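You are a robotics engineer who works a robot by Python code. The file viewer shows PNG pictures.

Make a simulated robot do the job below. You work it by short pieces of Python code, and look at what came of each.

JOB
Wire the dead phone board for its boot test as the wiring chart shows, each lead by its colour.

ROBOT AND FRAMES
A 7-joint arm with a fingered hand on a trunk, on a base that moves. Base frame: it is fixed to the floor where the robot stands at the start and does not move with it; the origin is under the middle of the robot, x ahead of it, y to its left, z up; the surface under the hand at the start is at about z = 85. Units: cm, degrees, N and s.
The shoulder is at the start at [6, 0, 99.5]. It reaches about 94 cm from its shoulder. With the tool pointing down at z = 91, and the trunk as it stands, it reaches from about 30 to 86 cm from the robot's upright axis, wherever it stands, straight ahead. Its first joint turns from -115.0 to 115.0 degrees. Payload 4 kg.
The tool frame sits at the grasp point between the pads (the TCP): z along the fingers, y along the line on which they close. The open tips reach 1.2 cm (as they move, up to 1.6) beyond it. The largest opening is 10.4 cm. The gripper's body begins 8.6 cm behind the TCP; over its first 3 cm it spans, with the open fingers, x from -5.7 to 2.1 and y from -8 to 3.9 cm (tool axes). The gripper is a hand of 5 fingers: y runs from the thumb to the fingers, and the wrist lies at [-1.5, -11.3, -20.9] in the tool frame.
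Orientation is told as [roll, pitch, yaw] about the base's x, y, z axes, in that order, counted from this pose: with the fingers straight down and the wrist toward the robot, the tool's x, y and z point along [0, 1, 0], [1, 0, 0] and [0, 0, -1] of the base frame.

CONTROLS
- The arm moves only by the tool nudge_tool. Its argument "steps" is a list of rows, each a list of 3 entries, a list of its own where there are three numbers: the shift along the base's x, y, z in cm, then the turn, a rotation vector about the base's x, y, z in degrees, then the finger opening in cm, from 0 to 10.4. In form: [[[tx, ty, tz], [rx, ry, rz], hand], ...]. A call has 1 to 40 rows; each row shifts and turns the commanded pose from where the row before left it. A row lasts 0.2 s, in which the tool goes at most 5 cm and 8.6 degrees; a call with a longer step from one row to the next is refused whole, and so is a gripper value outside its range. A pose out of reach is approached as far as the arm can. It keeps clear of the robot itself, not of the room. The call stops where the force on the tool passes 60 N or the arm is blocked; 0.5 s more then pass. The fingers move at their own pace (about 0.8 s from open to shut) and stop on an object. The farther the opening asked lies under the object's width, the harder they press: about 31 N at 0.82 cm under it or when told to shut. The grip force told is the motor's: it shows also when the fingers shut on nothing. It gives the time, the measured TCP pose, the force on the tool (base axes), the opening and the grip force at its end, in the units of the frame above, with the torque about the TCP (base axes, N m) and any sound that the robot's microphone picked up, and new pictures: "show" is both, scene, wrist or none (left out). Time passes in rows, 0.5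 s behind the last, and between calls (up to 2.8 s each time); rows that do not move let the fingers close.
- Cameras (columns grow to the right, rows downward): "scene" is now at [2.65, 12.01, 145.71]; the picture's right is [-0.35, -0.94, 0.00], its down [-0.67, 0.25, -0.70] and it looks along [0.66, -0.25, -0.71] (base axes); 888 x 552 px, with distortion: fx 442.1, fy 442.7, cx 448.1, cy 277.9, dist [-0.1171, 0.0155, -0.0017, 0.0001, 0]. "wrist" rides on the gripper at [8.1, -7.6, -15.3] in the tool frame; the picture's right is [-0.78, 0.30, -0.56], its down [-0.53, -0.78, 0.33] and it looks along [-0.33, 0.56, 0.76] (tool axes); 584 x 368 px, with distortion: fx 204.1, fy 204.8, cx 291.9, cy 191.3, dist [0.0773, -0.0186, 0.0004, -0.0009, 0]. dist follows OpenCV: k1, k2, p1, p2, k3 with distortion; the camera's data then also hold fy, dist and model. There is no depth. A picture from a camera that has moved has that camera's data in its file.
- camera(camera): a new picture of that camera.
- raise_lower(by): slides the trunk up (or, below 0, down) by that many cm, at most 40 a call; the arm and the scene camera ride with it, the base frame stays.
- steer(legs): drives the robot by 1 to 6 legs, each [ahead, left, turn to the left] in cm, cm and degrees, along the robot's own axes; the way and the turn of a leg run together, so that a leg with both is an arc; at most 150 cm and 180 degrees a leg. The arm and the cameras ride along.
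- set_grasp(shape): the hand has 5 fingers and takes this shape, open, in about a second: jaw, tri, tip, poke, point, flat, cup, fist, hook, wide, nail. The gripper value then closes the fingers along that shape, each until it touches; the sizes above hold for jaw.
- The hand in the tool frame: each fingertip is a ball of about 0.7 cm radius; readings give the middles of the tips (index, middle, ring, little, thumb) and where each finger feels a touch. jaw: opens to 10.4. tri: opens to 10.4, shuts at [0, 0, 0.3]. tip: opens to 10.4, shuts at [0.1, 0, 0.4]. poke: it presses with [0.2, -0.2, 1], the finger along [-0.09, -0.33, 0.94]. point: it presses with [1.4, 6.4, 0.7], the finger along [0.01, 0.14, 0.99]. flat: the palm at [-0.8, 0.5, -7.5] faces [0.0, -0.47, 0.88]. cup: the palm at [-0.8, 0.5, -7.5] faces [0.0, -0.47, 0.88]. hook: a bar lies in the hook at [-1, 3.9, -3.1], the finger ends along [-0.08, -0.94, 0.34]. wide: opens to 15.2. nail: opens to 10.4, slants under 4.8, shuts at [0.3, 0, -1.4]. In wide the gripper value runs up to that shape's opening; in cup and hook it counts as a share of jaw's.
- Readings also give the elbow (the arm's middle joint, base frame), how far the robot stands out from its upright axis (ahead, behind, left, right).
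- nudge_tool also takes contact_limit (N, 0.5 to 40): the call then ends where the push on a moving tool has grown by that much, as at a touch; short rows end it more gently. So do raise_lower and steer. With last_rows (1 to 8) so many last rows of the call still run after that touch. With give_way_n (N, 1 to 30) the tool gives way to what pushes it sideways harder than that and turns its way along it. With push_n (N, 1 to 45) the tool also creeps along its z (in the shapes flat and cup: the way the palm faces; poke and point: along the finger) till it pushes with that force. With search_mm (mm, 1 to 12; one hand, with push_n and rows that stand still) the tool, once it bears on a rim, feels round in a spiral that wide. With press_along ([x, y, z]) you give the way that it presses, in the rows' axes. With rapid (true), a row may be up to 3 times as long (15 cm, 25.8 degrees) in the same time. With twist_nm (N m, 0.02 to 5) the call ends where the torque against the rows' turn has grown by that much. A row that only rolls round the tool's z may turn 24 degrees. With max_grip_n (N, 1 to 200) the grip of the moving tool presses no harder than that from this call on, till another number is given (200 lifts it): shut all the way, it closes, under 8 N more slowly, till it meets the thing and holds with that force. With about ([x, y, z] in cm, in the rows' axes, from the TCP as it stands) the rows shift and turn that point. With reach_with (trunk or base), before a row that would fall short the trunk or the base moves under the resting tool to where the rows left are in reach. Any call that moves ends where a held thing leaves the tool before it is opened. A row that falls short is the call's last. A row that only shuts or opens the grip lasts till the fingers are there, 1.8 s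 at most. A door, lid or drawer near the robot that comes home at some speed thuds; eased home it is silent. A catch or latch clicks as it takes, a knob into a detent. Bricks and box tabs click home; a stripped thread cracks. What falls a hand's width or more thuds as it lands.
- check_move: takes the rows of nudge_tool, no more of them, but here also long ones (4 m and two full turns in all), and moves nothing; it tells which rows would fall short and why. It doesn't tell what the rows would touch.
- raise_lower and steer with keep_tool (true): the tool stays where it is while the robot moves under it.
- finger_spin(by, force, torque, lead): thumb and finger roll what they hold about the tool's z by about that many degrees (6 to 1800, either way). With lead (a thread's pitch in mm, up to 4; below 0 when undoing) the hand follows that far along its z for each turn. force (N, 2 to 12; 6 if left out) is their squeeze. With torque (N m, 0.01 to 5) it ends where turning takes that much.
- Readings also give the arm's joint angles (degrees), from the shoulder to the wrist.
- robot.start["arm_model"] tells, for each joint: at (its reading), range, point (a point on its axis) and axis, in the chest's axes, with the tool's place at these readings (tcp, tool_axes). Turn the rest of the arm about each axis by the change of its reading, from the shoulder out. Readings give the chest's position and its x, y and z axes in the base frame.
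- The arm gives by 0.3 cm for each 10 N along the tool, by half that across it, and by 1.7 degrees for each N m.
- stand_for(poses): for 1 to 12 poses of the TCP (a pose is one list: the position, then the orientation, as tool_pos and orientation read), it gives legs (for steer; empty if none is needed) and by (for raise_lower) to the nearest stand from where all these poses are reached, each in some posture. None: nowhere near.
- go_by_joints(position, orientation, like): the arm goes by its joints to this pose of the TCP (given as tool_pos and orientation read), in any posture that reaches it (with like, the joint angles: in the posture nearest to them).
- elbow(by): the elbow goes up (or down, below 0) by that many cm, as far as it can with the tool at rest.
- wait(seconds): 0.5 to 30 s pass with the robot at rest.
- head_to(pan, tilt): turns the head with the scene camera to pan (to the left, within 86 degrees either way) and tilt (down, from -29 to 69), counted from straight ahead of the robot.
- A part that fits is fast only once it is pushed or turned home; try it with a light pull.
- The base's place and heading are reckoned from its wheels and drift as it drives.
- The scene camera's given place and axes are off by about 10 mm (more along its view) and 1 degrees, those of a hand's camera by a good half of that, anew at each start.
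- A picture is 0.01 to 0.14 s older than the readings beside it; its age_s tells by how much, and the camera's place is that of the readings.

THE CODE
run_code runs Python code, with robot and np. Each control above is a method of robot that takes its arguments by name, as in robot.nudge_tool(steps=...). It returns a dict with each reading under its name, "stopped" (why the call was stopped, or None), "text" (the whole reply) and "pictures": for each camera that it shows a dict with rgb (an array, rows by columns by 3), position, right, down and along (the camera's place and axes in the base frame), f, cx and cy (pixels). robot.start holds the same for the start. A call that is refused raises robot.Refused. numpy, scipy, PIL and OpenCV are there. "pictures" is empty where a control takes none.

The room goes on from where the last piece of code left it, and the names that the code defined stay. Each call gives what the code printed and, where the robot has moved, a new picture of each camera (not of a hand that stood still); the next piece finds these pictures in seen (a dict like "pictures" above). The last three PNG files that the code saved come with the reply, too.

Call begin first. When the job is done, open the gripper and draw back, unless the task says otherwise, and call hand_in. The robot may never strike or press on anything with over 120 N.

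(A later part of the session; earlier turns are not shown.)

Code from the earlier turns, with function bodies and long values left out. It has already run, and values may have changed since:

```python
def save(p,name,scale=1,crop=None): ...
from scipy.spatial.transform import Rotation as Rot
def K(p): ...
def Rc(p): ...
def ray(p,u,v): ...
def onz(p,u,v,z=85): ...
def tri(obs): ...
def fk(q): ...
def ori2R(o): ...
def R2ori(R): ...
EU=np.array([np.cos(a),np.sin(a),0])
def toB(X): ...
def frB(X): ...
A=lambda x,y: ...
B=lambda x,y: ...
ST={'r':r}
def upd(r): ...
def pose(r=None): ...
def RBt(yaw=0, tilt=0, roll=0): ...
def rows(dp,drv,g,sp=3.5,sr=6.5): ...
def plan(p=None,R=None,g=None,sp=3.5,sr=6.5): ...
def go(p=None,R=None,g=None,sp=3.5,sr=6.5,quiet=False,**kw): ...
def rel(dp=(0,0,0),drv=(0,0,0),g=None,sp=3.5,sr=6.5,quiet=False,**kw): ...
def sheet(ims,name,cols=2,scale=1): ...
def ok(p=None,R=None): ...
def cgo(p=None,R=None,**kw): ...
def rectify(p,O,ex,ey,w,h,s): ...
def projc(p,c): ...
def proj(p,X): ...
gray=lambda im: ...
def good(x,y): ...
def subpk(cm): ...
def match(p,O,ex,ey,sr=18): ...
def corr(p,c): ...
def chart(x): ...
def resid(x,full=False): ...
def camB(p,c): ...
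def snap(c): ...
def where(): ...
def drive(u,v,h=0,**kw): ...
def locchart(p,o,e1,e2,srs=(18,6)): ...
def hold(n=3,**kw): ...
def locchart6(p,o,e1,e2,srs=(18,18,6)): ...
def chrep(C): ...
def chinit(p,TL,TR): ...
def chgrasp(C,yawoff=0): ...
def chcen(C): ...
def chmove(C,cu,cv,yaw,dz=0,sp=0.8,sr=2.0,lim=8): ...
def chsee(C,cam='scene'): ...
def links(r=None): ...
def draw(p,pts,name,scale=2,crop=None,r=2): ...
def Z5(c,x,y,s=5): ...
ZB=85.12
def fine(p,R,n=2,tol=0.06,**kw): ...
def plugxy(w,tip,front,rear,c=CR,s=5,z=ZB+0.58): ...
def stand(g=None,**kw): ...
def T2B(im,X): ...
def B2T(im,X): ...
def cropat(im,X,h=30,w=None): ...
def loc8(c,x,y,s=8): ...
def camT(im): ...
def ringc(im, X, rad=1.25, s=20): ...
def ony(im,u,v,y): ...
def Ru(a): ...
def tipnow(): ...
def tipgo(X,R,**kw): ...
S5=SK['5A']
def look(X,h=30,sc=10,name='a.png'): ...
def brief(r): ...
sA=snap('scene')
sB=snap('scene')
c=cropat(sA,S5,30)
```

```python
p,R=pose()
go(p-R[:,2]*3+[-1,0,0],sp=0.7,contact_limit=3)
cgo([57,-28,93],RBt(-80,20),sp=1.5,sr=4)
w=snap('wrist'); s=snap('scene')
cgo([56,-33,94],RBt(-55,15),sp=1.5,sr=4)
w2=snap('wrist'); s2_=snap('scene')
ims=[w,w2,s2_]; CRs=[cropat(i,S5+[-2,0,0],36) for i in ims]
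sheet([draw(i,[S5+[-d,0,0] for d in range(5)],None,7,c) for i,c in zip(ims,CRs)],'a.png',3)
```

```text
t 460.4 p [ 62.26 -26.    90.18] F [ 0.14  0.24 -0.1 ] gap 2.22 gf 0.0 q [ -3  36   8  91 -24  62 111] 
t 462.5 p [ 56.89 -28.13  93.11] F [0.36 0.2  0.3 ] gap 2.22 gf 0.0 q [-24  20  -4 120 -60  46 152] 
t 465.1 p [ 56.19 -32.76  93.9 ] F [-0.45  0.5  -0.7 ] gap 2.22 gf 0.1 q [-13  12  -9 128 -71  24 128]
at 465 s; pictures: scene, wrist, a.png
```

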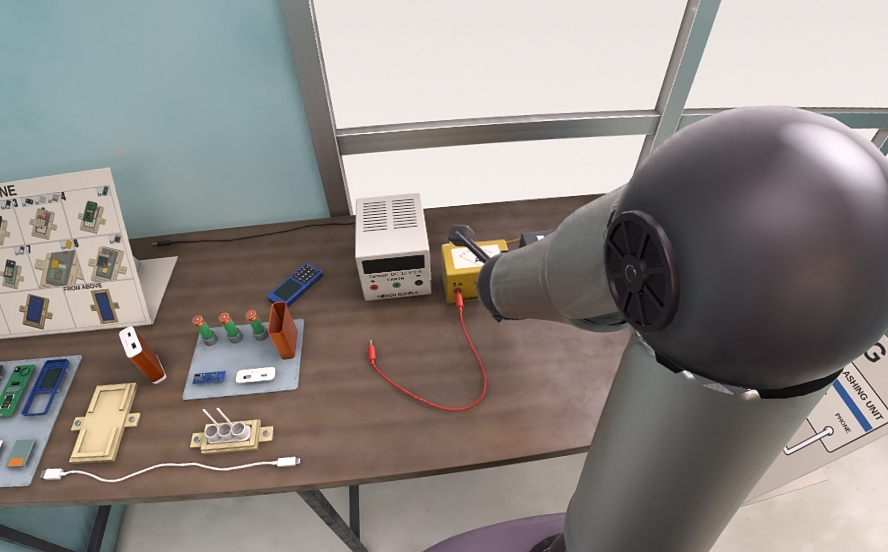

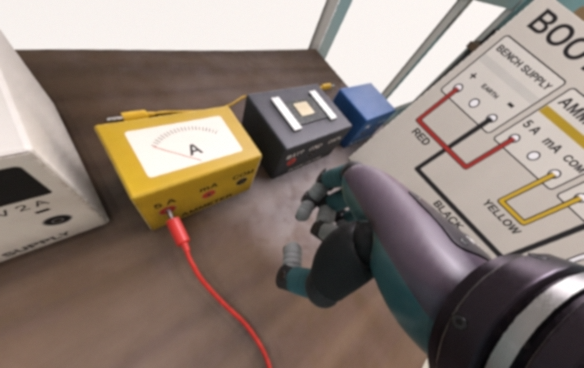

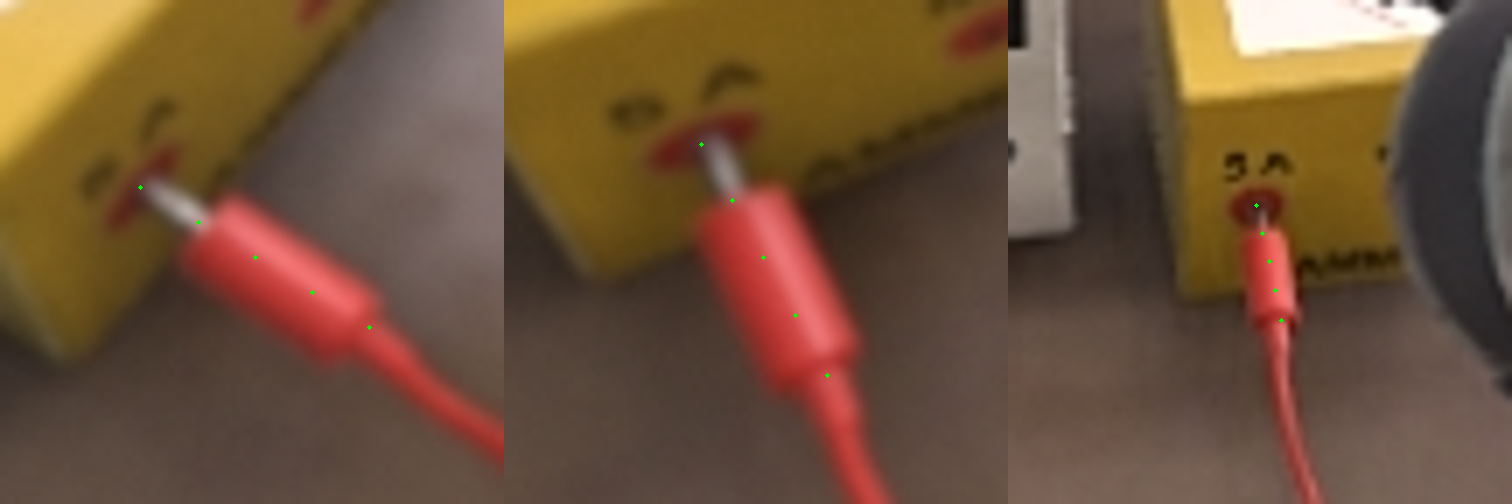

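```python
rear,e=tri([(w,*loc8(CRs[0],352,328,7)),(w2,*loc8(CRs[1],820-504,372,7)),(s2_,*loc8(CRs[2],1276-1008,322,7))]); print(rear-S5,e)
front,e=tri([(w,*loc8(CRs[0],208,228,7)),(w2,*loc8(CRs[1],739-504,203,7))]); print(front-S5,e)
S5=S5+[0,-0.06,0]
cgo([56,-28,96],RBt(-90,20),sp=1.5,sr=4)
r=upd(robot.set_grasp(shape='tip')); r=rel(g=2.6)
GP=np.array([0.08,-0.08,0.33])
Ri=RBt(-90,20)
mid=front*0.4+rear*0.6
cgo(mid+[0,0,3]-Ri@GP,Ri,sp=1.5)
go(mid-Ri@GP,Ri,sp=0.5,contact_limit=2)
fine(mid-Ri@GP,Ri)
w,s=look(mid)
```

```text
[-3.78  0.06 -0.35] [0.3, 0.5, 0.2]
[-1.14 -0.03  0.03] [0.4, 0.5]
t 467.4 p [ 56.04 -28.02  96.09] F [-0.52  0.38 -0.3 ] gap 2.22 gf 0.1 q [-25  18  -4 116 -51  56 152] 
t 470.3 p [ 56.07 -28.16  96.16] F [ 0.06  0.11 -0.01] gap 2.48 gf 0.0 q [-25  18  -4 116 -51  56 152] 
t 472.1 p [ 62.65 -25.46  91.5 ] F [ 0.26  0.17 -0.8 ] gap 2.46 gf 0.0 q [-24  32  -2 104 -52  55 154] 
t 473.8 p [ 62.59 -25.38  88.99] F [ 0.22 -0.04  0.1 ] gap 2.46 gf 0.0 q [-24  35  -3 105 -53  52 157] 
t 475.2 p [ 62.63 -25.53  88.77] F [-0.02 -0.32 -0.6 ] gap 2.46 gf 0.0 q [-25  36  -4 104 -53  52 156]
at 475 s; pictures: scene, wrist, a.png
```

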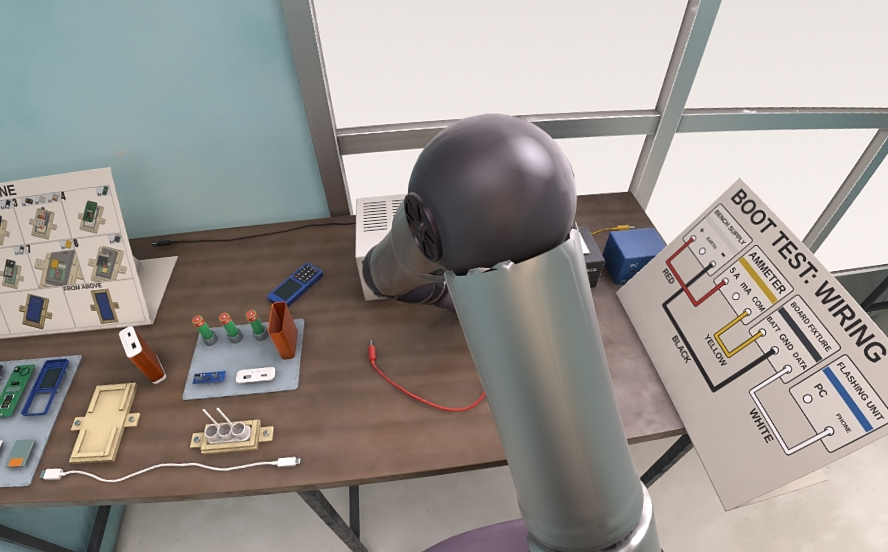

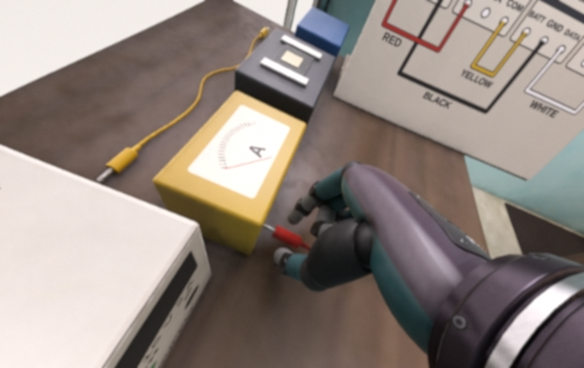

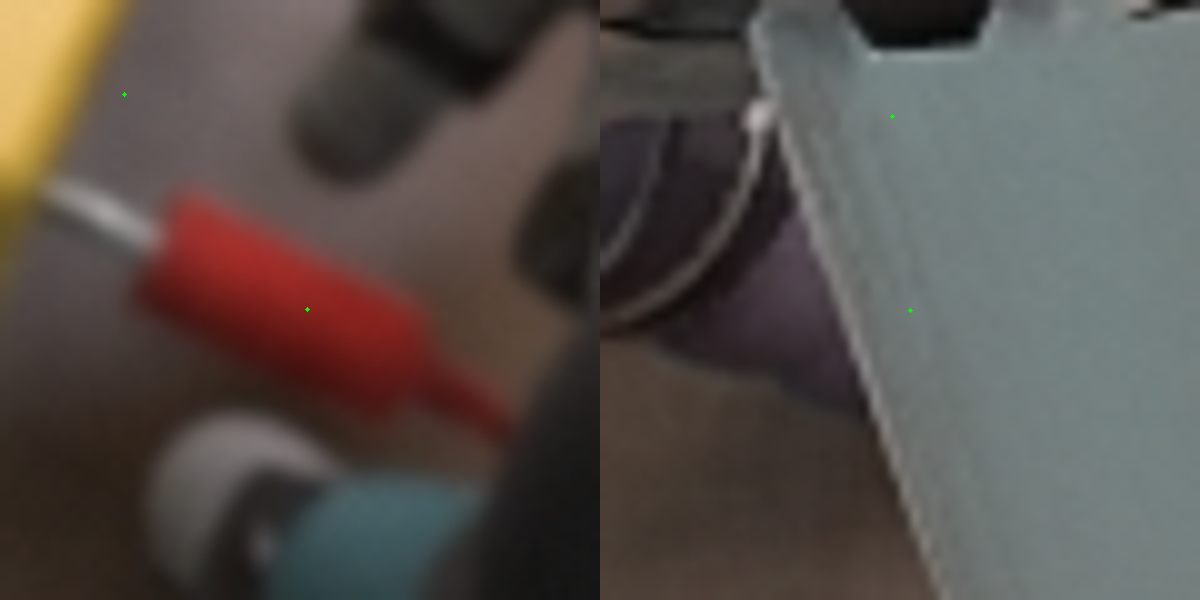

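```python
r=rel(g=0,max_grip_n=15); hold(2); print(ST['r']['fingertips'][0],ST['r']['fingertips'][4])
def gpnow(): p,R=pose(); return p+R@GP
d=S5-gpnow(); r=rel([0,d[1],d[2]]); print(gpnow()-S5)
WS=[snap('wrist')]
for i in range(5):
    r=rel([0.35,0,0],sp=0.12,contact_limit=14); print('   ',gpnow()-S5); WS.append(snap('wrist'))
    if r['stopped'] or toB(r['wrist_force'])[0]<-12: break
CR=(255,200,325,270)
sheet([draw(i,[S5],None,6,CR) for i in WS],'a.png',3)
```

```text
t 476.8 p [ 62.62 -25.54  88.76] F [-0.06  0.24  0.2 ] gap 0.85 gf 15.4 q [-25  36  -4 104 -53  52 156]  touch: [[-0.01, 0.54, 0.3], -, -, -, [0.04, -0.65, 0.21]]
t 477.3 p [ 62.62 -25.54  88.76] F [-0.1  -0.51 -0.17] gap 0.85 gf 15.3 q [-25  36  -4 104 -53  52 156]  touch: [[0.13, 0.52, 0.29], -, -, -, [0.15, -0.69, 0.24]]
[0.12, 0.88, 0.39] [-0.01, -1.16, 0.23]
t 478.2 p [ 62.63 -25.54  88.96] F [-1.24 -0.02 -0.7 ] gap 0.85 gf 14.7 q [-24  35  -4 104 -53  52 156]  touch: [[0.07, 0.48, 0.27], -, -, -, [0.01, -0.77, 0.16]]
[-2.75  0.09 -0.03]
t 479.4 p [ 63.05 -25.58  89.  ] F [-1.87 -1.12 -0.7 ] gap 0.84 gf 14.5 q [-24  36  -4 104 -53  53 156]  touch: [[0.15, 0.53, 0.28], -, -, -, [-0.05, -0.71, 0.17]]
    [-2.33  0.05  0.01]
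t 480.4 p [ 63.38 -25.6   89.08] F [-5.24 -0.16 -0.3 ] gap 0.85 gf 14.8 q [-24  36  -4 103 -53  53 155]  touch: [[0.12, 0.49, 0.25], -, -, -, [-0.01, -0.68, 0.14]]
    [-2.01  0.03  0.09]
t 481.6 p [ 63.54 -25.62  89.01] F [-7.67  0.02 -2.7 ] gap 0.84 gf 15.8 q [-24  36  -4 103 -53  53 155]  touch: [[0.12, 0.54, 0.28], -, -, -, [-0.05, -0.72, 0.21]]
    [-1.85  0.01  0.02]
t 482.7 p [ 63.53 -25.68  89.  ] F [-11.8    0.77  -1.  ] gap 0.85 gf 14.8 q [-24  36  -4 102 -52  53 155]  touch: [[0.05, 0.49, 0.25], -, -, -, [-0.03, -0.68, 0.17]]
    [-1.85 -0.05  0.01]
t 484.0 p [ 64.09 -25.6   88.95] F [-9.9   1.39 -1.9 ] gap 0.85 gf 15.2 q [-24  37  -4 101 -52  53 154]  touch: [[0.06, 0.47, 0.25], -, -, -, [-0.08, -0.7, 0.2]] heard: snap
    [-1.29  0.03 -0.04]
at 484 s; pictures: scene, wrist, a.png
```

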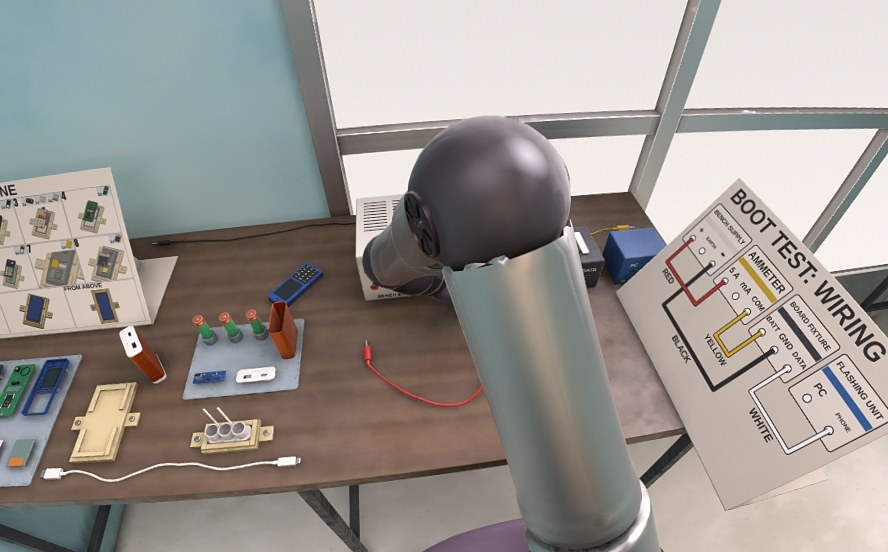

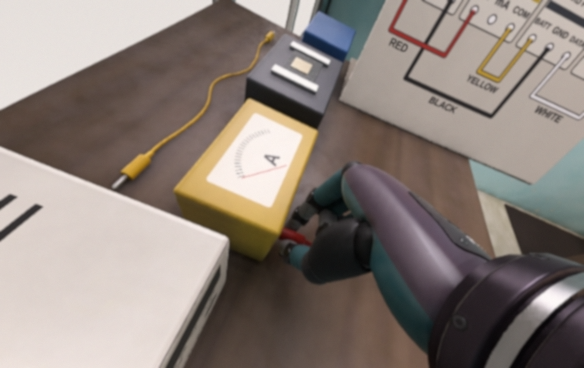

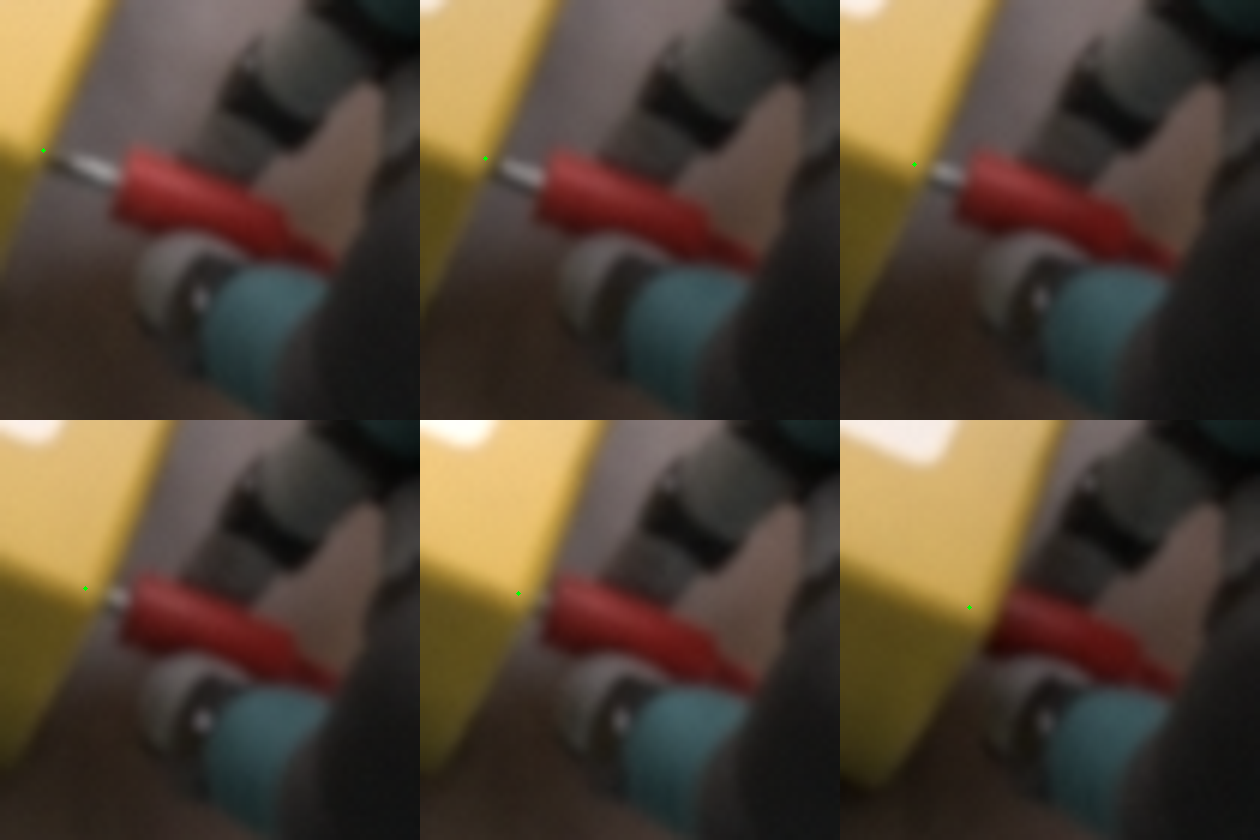

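```python
r=rel([-0.35,0,0],sp=0.1); print('   ',gpnow()-S5)
for i in range(3):
    r=rel([-0.12,0,0],sp=0.12); r=hold(2); print('   ',gpnow()-S5)
    if toB(r['mean force'])[0]>1.8: break
r=rel(g=2.6)
p,R=pose()
go(p-R[:,2]*4,sp=0.7,contact_limit=3)
cgo([56,-33,94],RBt(-55,15),sp=1.5,sr=4)
w2=snap('wrist'); s2_=snap('scene')
ims=[w2,s2_]; CRs=[cropat(i,S5+[-2,0,0],36) for i in ims]
sheet([draw(i,[S5+[-d,0,0] for d in (0,2.6)],None,7,c) for i,c in zip(ims,CRs)],'a.png',2)
```

```text
t 486.6 p [ 63.96 -25.63  88.99] F [-3.52  1.54 -2.6 ] gap 0.85 gf 14.9 q [-24  37  -4 102 -52  53 154]  touch: [[-0.01, 0.55, 0.42], -, -, -, [0.03, -0.74, 0.19]]
    [-1.42  0.    0.  ]
t 487.1 p [ 63.95 -25.62  89.  ] F [-3.41  0.74 -2.8 ] gap 0.85 gf 14.7 q [-24  37  -4 102 -53  53 154]  touch: [[0.1, 0.53, 0.3], -, -, -, [0.13, -0.71, 0.22]]
t 487.6 p [ 63.94 -25.6   89.01] F [-3.5   0.36 -3.07] gap 0.85 gf 15.3 q [-24  37  -4 102 -52  53 154]  touch: [[0.23, 0.5, 0.3], -, -, -, [0.14, -0.68, 0.15]]
    [-1.45  0.03  0.02]
t 488.2 p [ 63.87 -25.54  88.96] F [-1.95  0.72 -1.8 ] gap 0.86 gf 15.0 q [-24  36  -4 102 -53  52 155]  touch: [[0.16, 0.49, 0.3], -, -, -, [0.16, -0.75, 0.22]]
t 488.6 p [ 63.86 -25.54  88.96] F [-1.82  1.32 -1.41] gap 0.86 gf 15.2 q [-24  36  -4 102 -53  52 155]  touch: [[0.17, 0.49, 0.26], -, -, -, [0.14, -0.76, 0.19]]
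    [-1.53  0.09 -0.03]
t 489.1 p [ 63.81 -25.53  88.98] F [ 0.06  0.95 -2.8 ] gap 0.86 gf 15.4 q [-24  36  -4 102 -53  52 155]  touch: [[0.15, 0.55, 0.3], -, -, -, [0.19, -0.71, 0.19]]
t 489.5 p [ 63.84 -25.55  88.95] F [ 1.14  0.92 -3.15] gap 0.86 gf 15.4 q [-24  36  -4 102 -53  52 155]  touch: [[0.18, 0.52, 0.29], -, -, -, [0.29, -0.66, 0.16]]
    [-1.55  0.08 -0.04]
t 491.1 p [ 63.77 -25.57  88.97] F [ 0.47  0.16 -0.9 ] gap 2.69 gf 0.0 q [-24  36  -4 102 -53  53 155] 
t 493.5 p [ 62.33 -25.62  92.82] F [-0.23  0.46 -0.9 ] gap 2.69 gf 0.1 q [-25  30  -3 104 -51  56 152] 
t 495.7 p [ 55.94 -32.96  94.02] F [ 0.5   0.45 -0.2 ] gap 2.69 gf 0.0 q [-13  12  -9 128 -71  24 127]
at 496 s; pictures: scene, wrist, a.png
```

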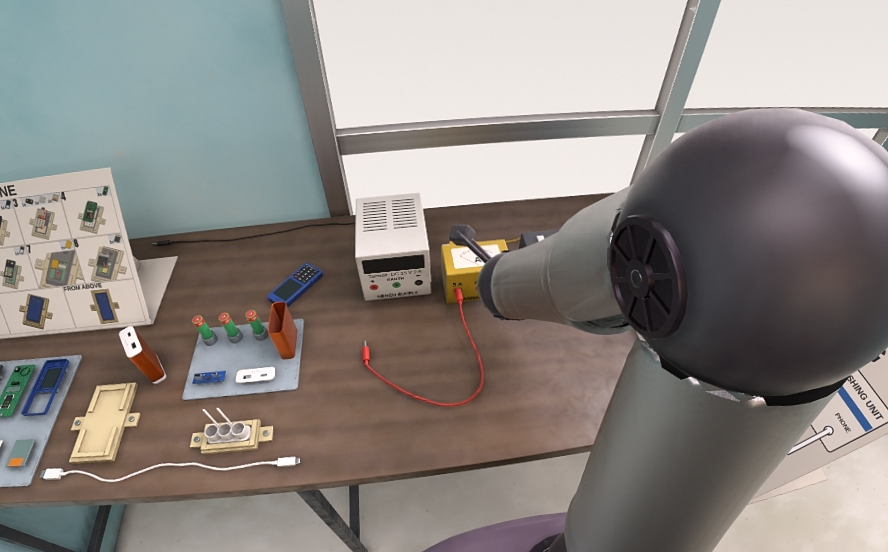

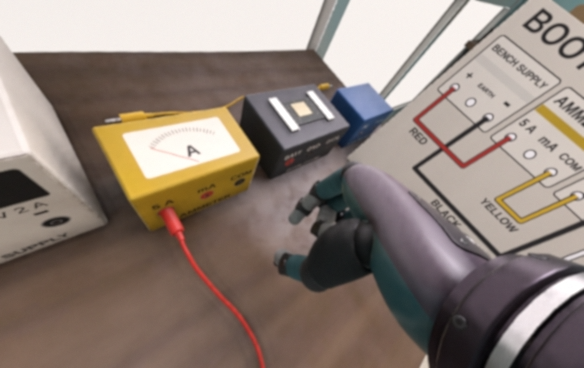

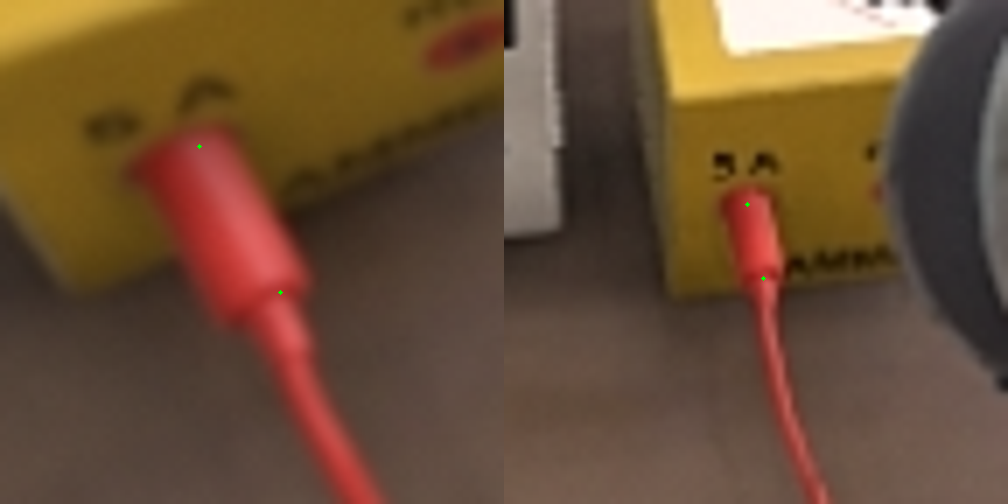

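```python
s=snap('scene'); a=onz(s,365,341,85.7); b=onz(s,366.5,360,85.7); print(a,b)
cgo([53,-18,99],RBt(-80,10),sp=2,sr=5)
r=upd(robot.set_grasp(shape='nail')); r=rel(g=2.3)
yaw=np.degrees(np.arctan2(*(a-b)[1::-1]))-90
cgo(b*0.7+a*0.3+[-0.5,0,3],RBt(yaw,15),sp=2,sr=5); print(links()[3]); hold(2)
w=snap('wrist'); CR=cropat(w,(a+b)/2,40)
save(draw(w,[a,b],None,8,CR),'a.png')
```

```text
[58.63 -7.75 85.7 ] [54.6 -7.9 85.7]
t 498.0 p [ 53.16 -18.09  98.94] F [-0.03  0.1   0.  ] gap 2.69 gf 0.0 q [-30  17   6 108 -42  71 139] 
t 501.2 p [ 53.15 -18.01  98.92] F [ 0.01  0.23 -0.02] gap 2.2 gf 0.1 q [-30  18   6 108 -42  70 140] 
t 503.4 p [55.36 -7.9  88.85] F [-0.6  -0.47  0.7 ] gap 2.2 gf 0.1 q [-40  40   6  95 -42  70 162] 
[ 31.25 -15.36 133.2 ]
t 503.9 p [55.37 -7.91 88.85] F [ 0.29 -0.06  0.07] gap 2.2 gf 0.0 q [-40  40   6  95 -42  70 162]
at 504 s; pictures: scene, wrist, a.png
```

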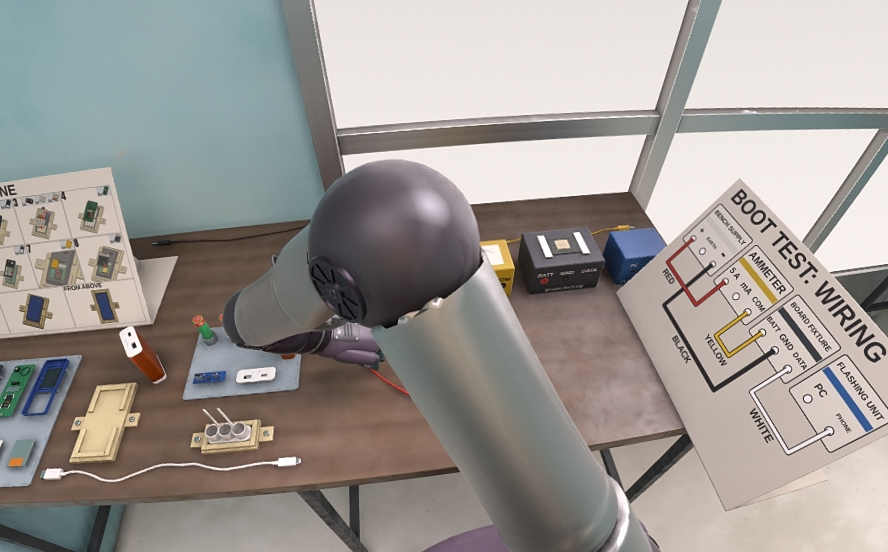

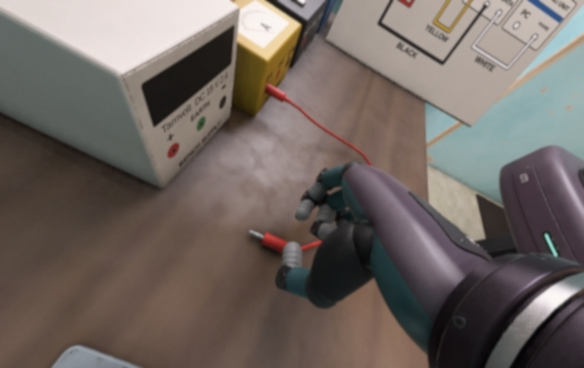

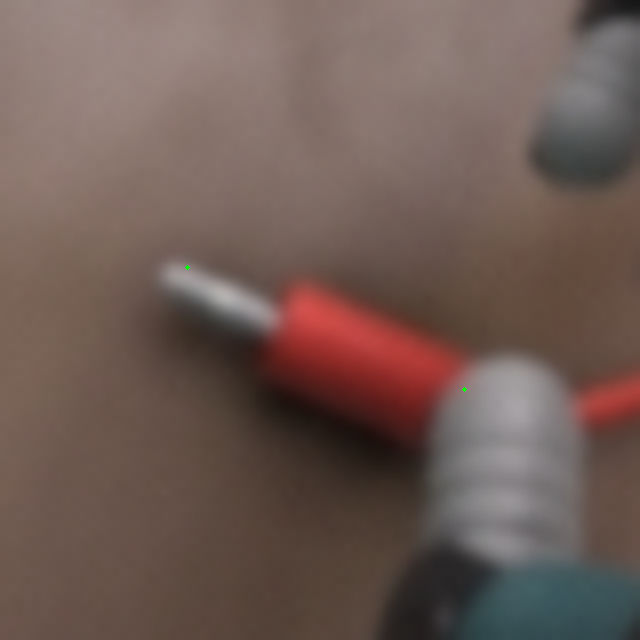

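```python
P=plugxy(w,(165,273),(281,328),(440,398),CR,8,z=ZB+0.6)
NP=np.array([0.3,-0.07,-1.47])
def pick(front,axis,tilt,back=1.45,push=6,grip=5,zc=0.7,lift=3.0,yawoff=0):
    axis=np.array([axis[0],axis[1],0]);axis/=np.linalg.norm(axis)
    R=RBt(np.degrees(np.arctan2(axis[1],axis[0]))-90+yawoff,tilt)
    c=front-axis*back; c[2]=ZB+zc
    cgo(c+[0,0,1.2]-R@NP,R,sp=1,quiet=True)
    go(c+[0,0,0.25]-R@NP,R,sp=0.4,contact_limit=3,quiet=True)
    fine(c+[0,0,0.2]-R@NP,R,n=1)
    r=upd(robot.nudge_tool(steps=stand()*10,push_n=push,press_along=[0,0,-1])); brief(r)
    p,R_=pose(); print('pinch pt err',p+R_@NP-c)
    w1=snap('wrist')
    r=upd(robot.nudge_tool(steps=stand(0)*8,push_n=push,press_along=[0,0,-1],max_grip_n=grip)); brief(r)
    w2=snap('wrist')
    r=rel([0,0,lift],sp=0.8); print(r['fingertips'][0],r['fingertips'][4])
    w3=snap('wrist')
    sheet([draw(i,[],None,6,(255,190,335,270)) for i in(w1,w2,w3)],'a.png',3)
    return w1,w2,w3
W=pick(P[1],P[0]-P[2],15)
```

```text
[array([58.85, -7.55, 85.72]), array([57.18, -7.56, 85.72]), array([54.87, -7.64, 85.72])]
t 506.5 p [55.81 -7.73 84.69] F [0.86 0.65 0.  ] gap 2.2 gf 0.0 q [-40  45   6  94 -44  68 166] 
t 508.8 p [55.76 -7.78 84.36] F [0.19 0.1  4.63] gap 2.27 gf 0.1 q [-40  46   6  94 -44  67 166]  touch: [[-0.17, 1.53, -0.85], -, -, -, [-0.17, -2.14, -0.65]]
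pinch pt err [-0.06 -0.13  0.04]
t 510.6 p [55.73 -7.74 84.37] F [0.11 0.21 5.64] gap 0.77 gf 5.2 q [-40  46   6  94 -44  67 166]  touch: [[0.12, 0.82, -1.03], -, -, -, [0.23, -0.78, -1.34]]
t 512.0 p [55.68 -7.69 87.02] F [-0.68 -0.18  0.2 ] gap 0.72 gf 2.8 q [-40  42   6  94 -42  70 163]  touch: [[0.45, 0.35, -1.29], -, -, -, [0.27, -0.66, -1.36]]
[0.31, 0.91, -1.43] [0.23, -1.19, -1.65]
at 512 s; pictures: scene, wrist, a.png
```

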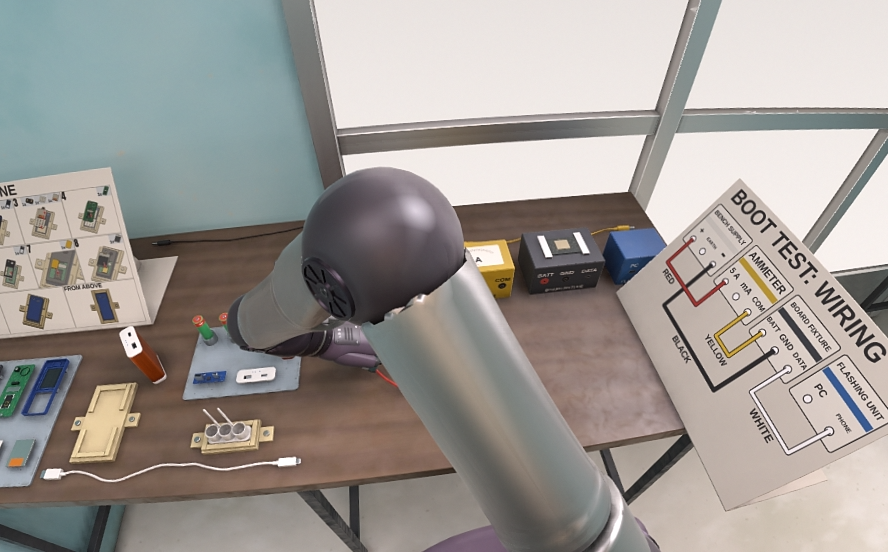

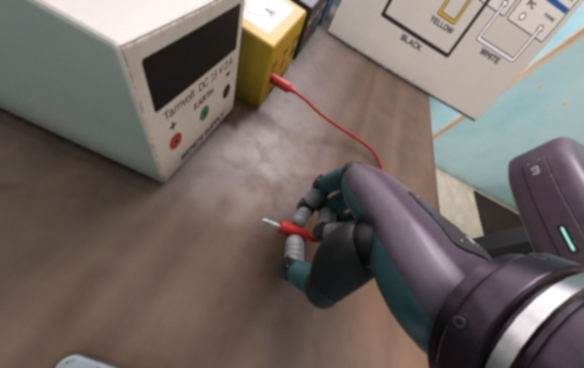

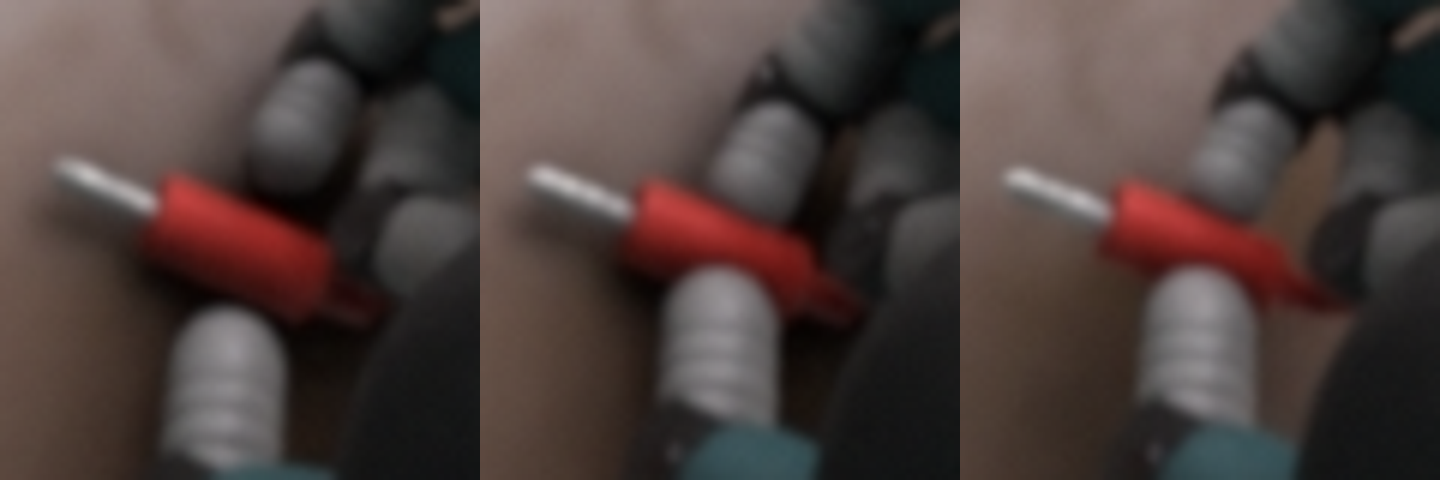

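```python
c0=(255,190)
def inhand(w,tip,front,rear,c=(255,190),s=6,tilt=15,drop=0.15):
    wt=camT(w); n=np.array([np.sin(np.radians(tilt)),0,-np.cos(np.radians(tilt))]); p0=NP-n*drop; out=[]
    for a in(tip,front,rear):
        o,d=ray(wt,*Z5(c,*a,s)); out.append(o+d*((p0-o)@n)/(d@n))
    print('level-plane',out,np.linalg.norm(out[0]-out[1]),np.linalg.norm(out[1]-out[2]))
    print('y-plane',[ony(w,*Z5(c,*a,s),-0.1) for a in(tip,front,rear)])
    return out
o=inhand(W[2],(48,178),(153,220),(320,280))
TIP=o[0]; AXD=(o[0]-o[2])/np.linalg.norm(o[0]-o[2]); print(AXD)
def Rins(axd,roll=0,tilt=15):
    R=RBt(-90,tilt); a=R@axd; k=np.cross(a,[1,0,0]); 
    return Ru(roll)@Rot.from_rotvec(k/np.linalg.norm(k)*np.arcsin(np.linalg.norm(k))).as_matrix()@R
SP=np.array([68.3,-10.1,89.1])
Ri=Rins(AXD,20)
tipgo(SP+[-4,0,0],Ri,sp=1.5,sr=5)
tipgo(SP+[-1.5,0,0],Ri,sp=1,contact_limit=3); print(links()[3])
w,s=look(SP)
```

```text
level-plane [array([ 3.43, -0.11, -0.48]), array([ 1.82, -0.04, -0.91]), array([-0.81,  0.18, -1.61])] 1.6669636412202606 2.736052921128997
y-plane [array([ 3.42, -0.1 , -0.45]), array([ 1.87, -0.1 , -1.02]), array([-0.46, -0.1 , -2.14])]
[ 0.96 -0.07  0.26]
t 513.5 p [61.21 -9.49 87.76] F [-0.06  0.61 -0.1 ] gap 0.72 gf 2.5 q [-25  38   9  94 -33  55 153]  touch: [[0.44, 0.36, -1.29], -, -, -, [0.31, -0.71, -1.35]]
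t 514.9 p [63.66 -9.59 87.99] F [ 0.61 -0.35 -1.1 ] gap 0.73 gf 2.3 q [-24  41   8  89 -32  56 151]  touch: [[0.38, 0.4, -1.23], -, -, -, [0.23, -0.66, -1.35]]
[ 35.22 -20.68 132.83]
at 515 s; pictures: scene, wrist, a.png
```

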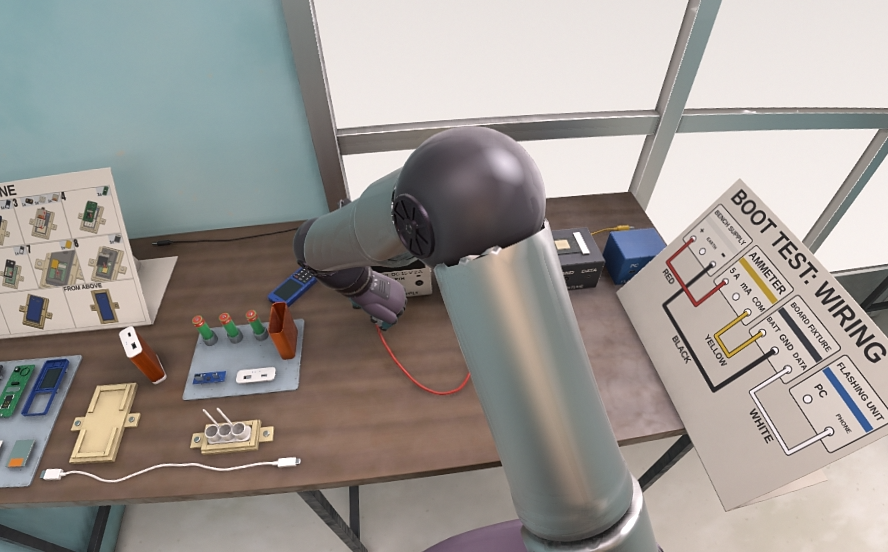

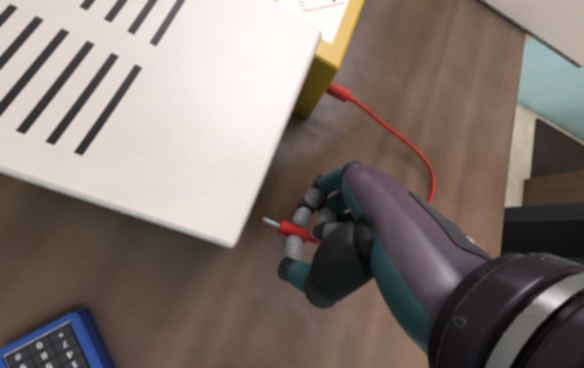

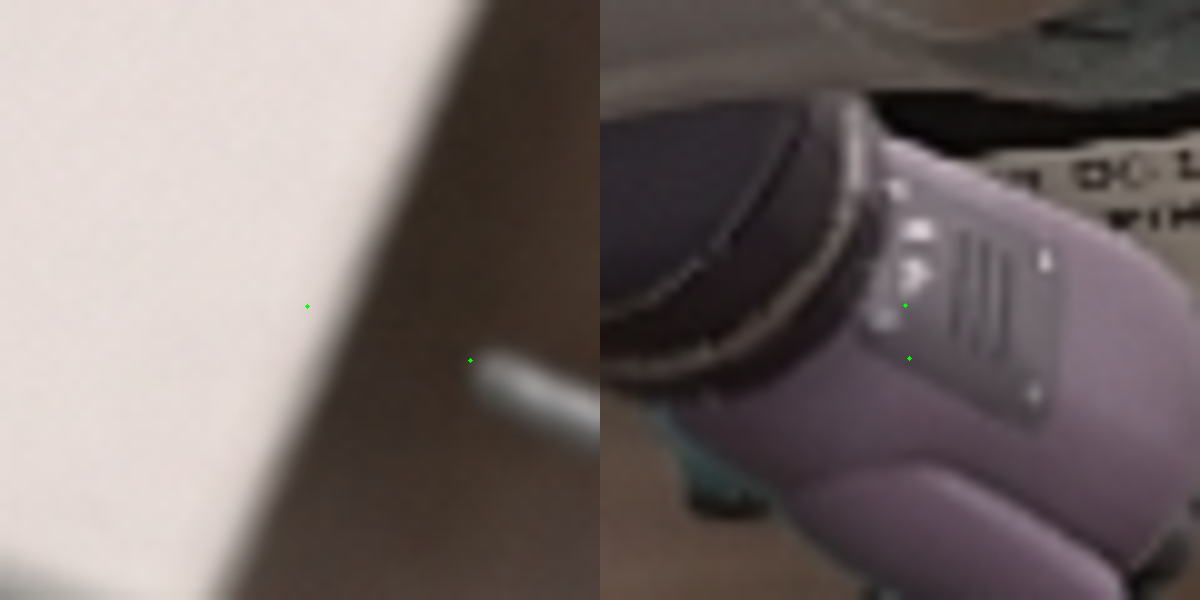

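```python
tipgo(SP+[-0.5,0,0],Ri,sp=0.5,contact_limit=2.5); fine(SP+[-0.5,0,0]-Ri@TIP,Ri); print('tip',tipnow()-SP)
w0=snap('wrist')
r=rel([1.1,0,0],sp=0.08,contact_limit=2.0); print('tip',tipnow()-SP)
w1=snap('wrist')
sheet([draw(i,[SP,T2B(i,TIP)],None,8,(245,190,325,260)) for i in(w0,w1)],'a.png',2)
```

```text
t 515.8 p [64.51 -9.6  87.86] F [-0.1  -1.17  0.  ] gap 0.72 gf 3.3 q [-22  42  10  87 -33  57 150]  touch: [[0.41, 0.41, -1.27], -, -, -, [0.33, -0.69, -1.4]]
t 517.0 p [64.54 -9.69 87.71] F [0.77 0.62 0.2 ] gap 0.72 gf 3.0 q [-22  42  10  88 -34  56 150]  touch: [[0.49, 0.41, -1.28], -, -, -, [0.39, -0.78, -1.44]]
tip [-0.58 -0.12 -0.14]
t 519.5 p [65.1  -9.57 87.94] F [-0.88  0.18  0.1 ] gap 0.74 gf 3.4 q [-22  42  10  86 -33  56 150] stopped in row 10: the force on the tool changed by as much as was asked touch: [[0.32, 0.38, -1.27], -, -, -, [0.29, -0.64, -1.33]]
tip [-0.01 -0.    0.09]
at 519 s; pictures: scene, wrist, a.png
```

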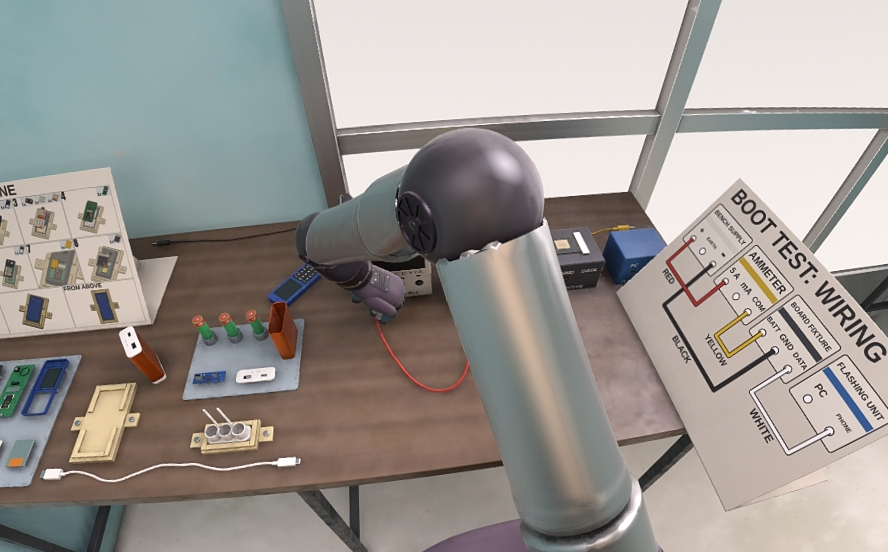

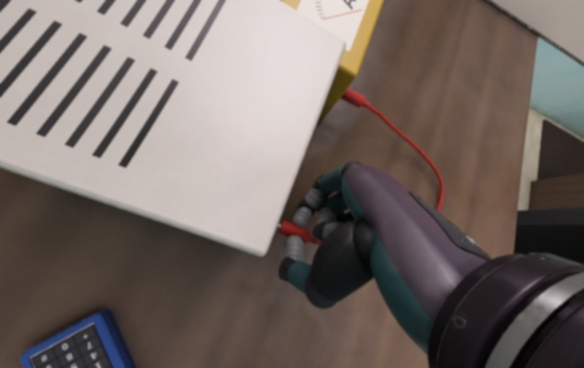

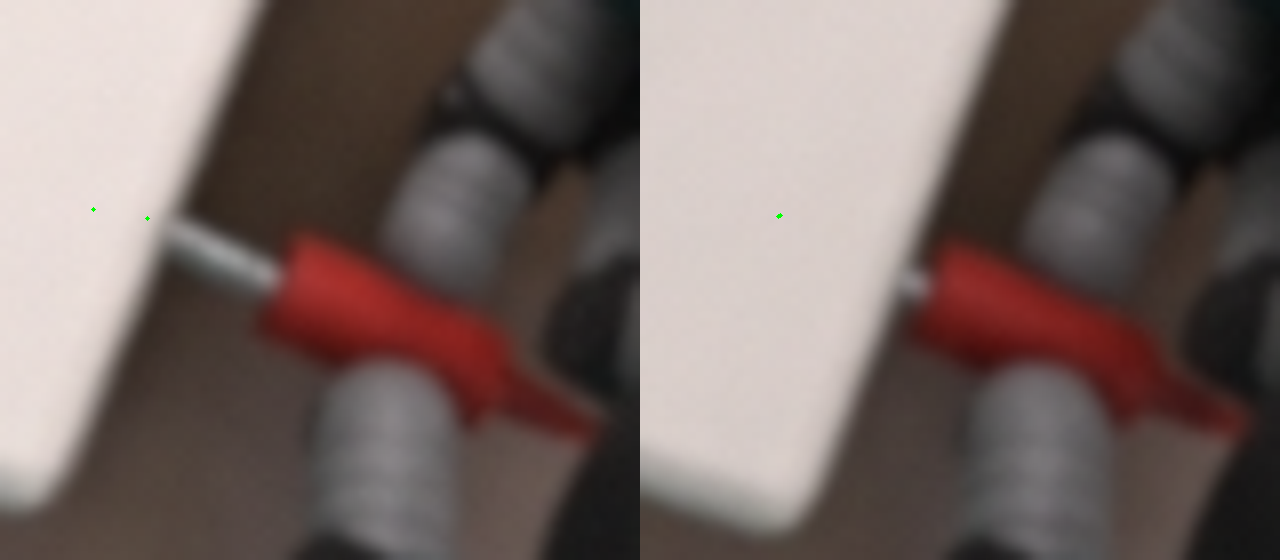

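```python
UB=list(map(float,EU))
r=upd(robot.nudge_tool(steps=stand()*6,push_n=3,press_along=UB,search_mm=3,max_grip_n=8)); brief(r); print(r['stopped']); print('tip',tipnow()-SP)
w2=snap('wrist')
sheet([draw(i,[SP,T2B(i,TIP)],None,8,(245,190,325,260)) for i in(w1,w2)],'a.png',2)
```

```text
t 523.6 p [65.6  -9.56 88.03] F [-1.13 -0.06  0.08] gap 0.57 gf 8.0 q [-22  43  10  85 -33  57 149] stopped in row 6: it sank and bears again, or is held from two sides touch: [[0.28, 0.45, -1.25], -, -, -, [0.15, -0.63, -1.44]] the tool went since the first touch: [0.53, -0.16, 0.2]
stopped in row 6: it sank and bears again, or is held from two sides; the commanded pose is now the measured one
tip [0.49 0.01 0.18]
at 524 s; pictures: scene, wrist, a.png
```

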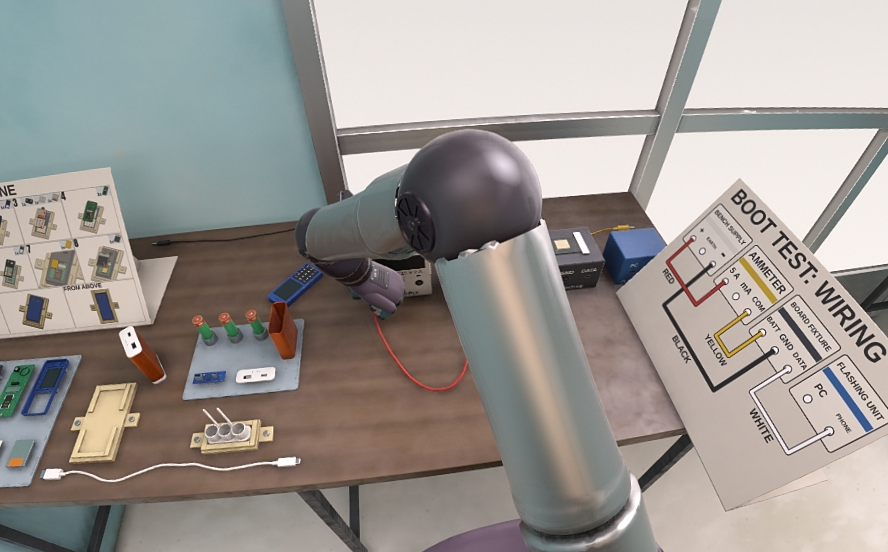

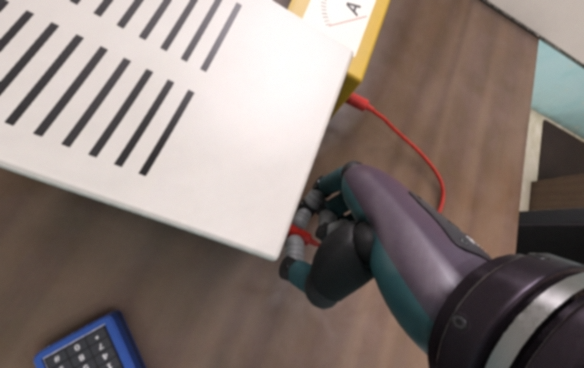

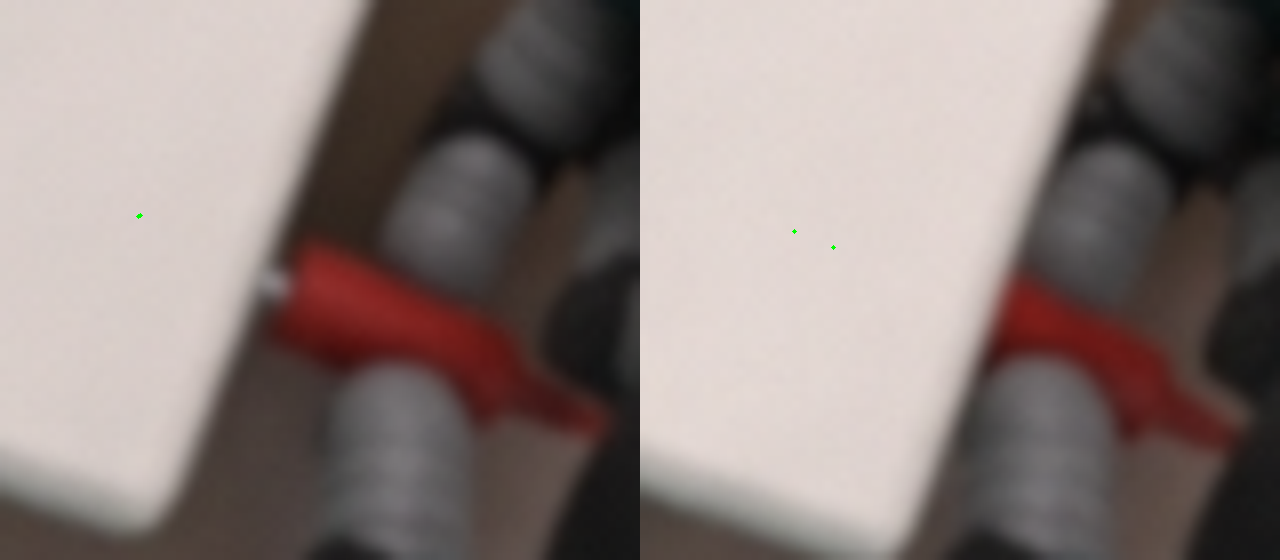

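```python
r=rel([0.7,0,0],sp=0.1,contact_limit=4); print('tip',tipnow()-SP)
r=rel([-0.1,0,0]); r=rel(g=2.4)
p,R=pose()
go(p-R[:,2]*3.5+[-0.5,0,0],sp=0.7,contact_limit=3)
cgo([59,-15,94],RBt(-65,15),sp=1.5,sr=4); hold(2)
w2=snap('wrist'); s2_=snap('scene')
ims=[w2,s2_]; CRs=[cropat(i,SP+[-2,0,0],36) for i in ims]
sheet([draw(i,[SP+[-d,0,0] for d in (0,1,2,3)],None,7,c) for i,c in zip(ims,CRs)],'a.png',2)
```

```text
t 525.4 p [65.96 -9.62 87.9 ] F [-1.81 -0.59  0.9 ] gap 0.55 gf 8.0 q [-22  43   9  84 -33  57 149] stopped in row 6: the force on the tool changed by as much as was asked touch: [[0.22, 0.39, -1.05], -, -, -, [0.29, -0.72, -1.26]]
tip [ 0.85 -0.05  0.05]
t 526.6 p [65.77 -9.47 88.13] F [ 1.29 -0.17  0.3 ] gap 0.59 gf 3.7 q [-22  43   9  85 -33  57 149]  touch: [[0.31, 0.34, -1.25], -, -, -, [0.35, -0.82, -1.32]]
t 528.0 p [65.73 -9.46 88.17] F [ 0.19 -0.26  0.17] gap 2.53 gf 0.0 q [-22  43   9  85 -33  57 149] 
t 530.0 p [ 64.44 -10.71  91.32] F [-0.32  0.43  0.1 ] gap 2.53 gf 0.1 q [-22  37  10  88 -32  59 147] 
t 532.3 p [ 59.07 -14.96  93.96] F [-0.14  0.9   0.2 ] gap 2.53 gf 0.1 q [-29  25   6 108 -54  54 141] 
t 532.8 p [ 59.06 -14.97  93.97] F [-0.17 -0.11  0.19] gap 2.53 gf 0.1 q [-29  25   6 108 -54  54 141]
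at 533 s; pictures: scene, wrist, a.png
```

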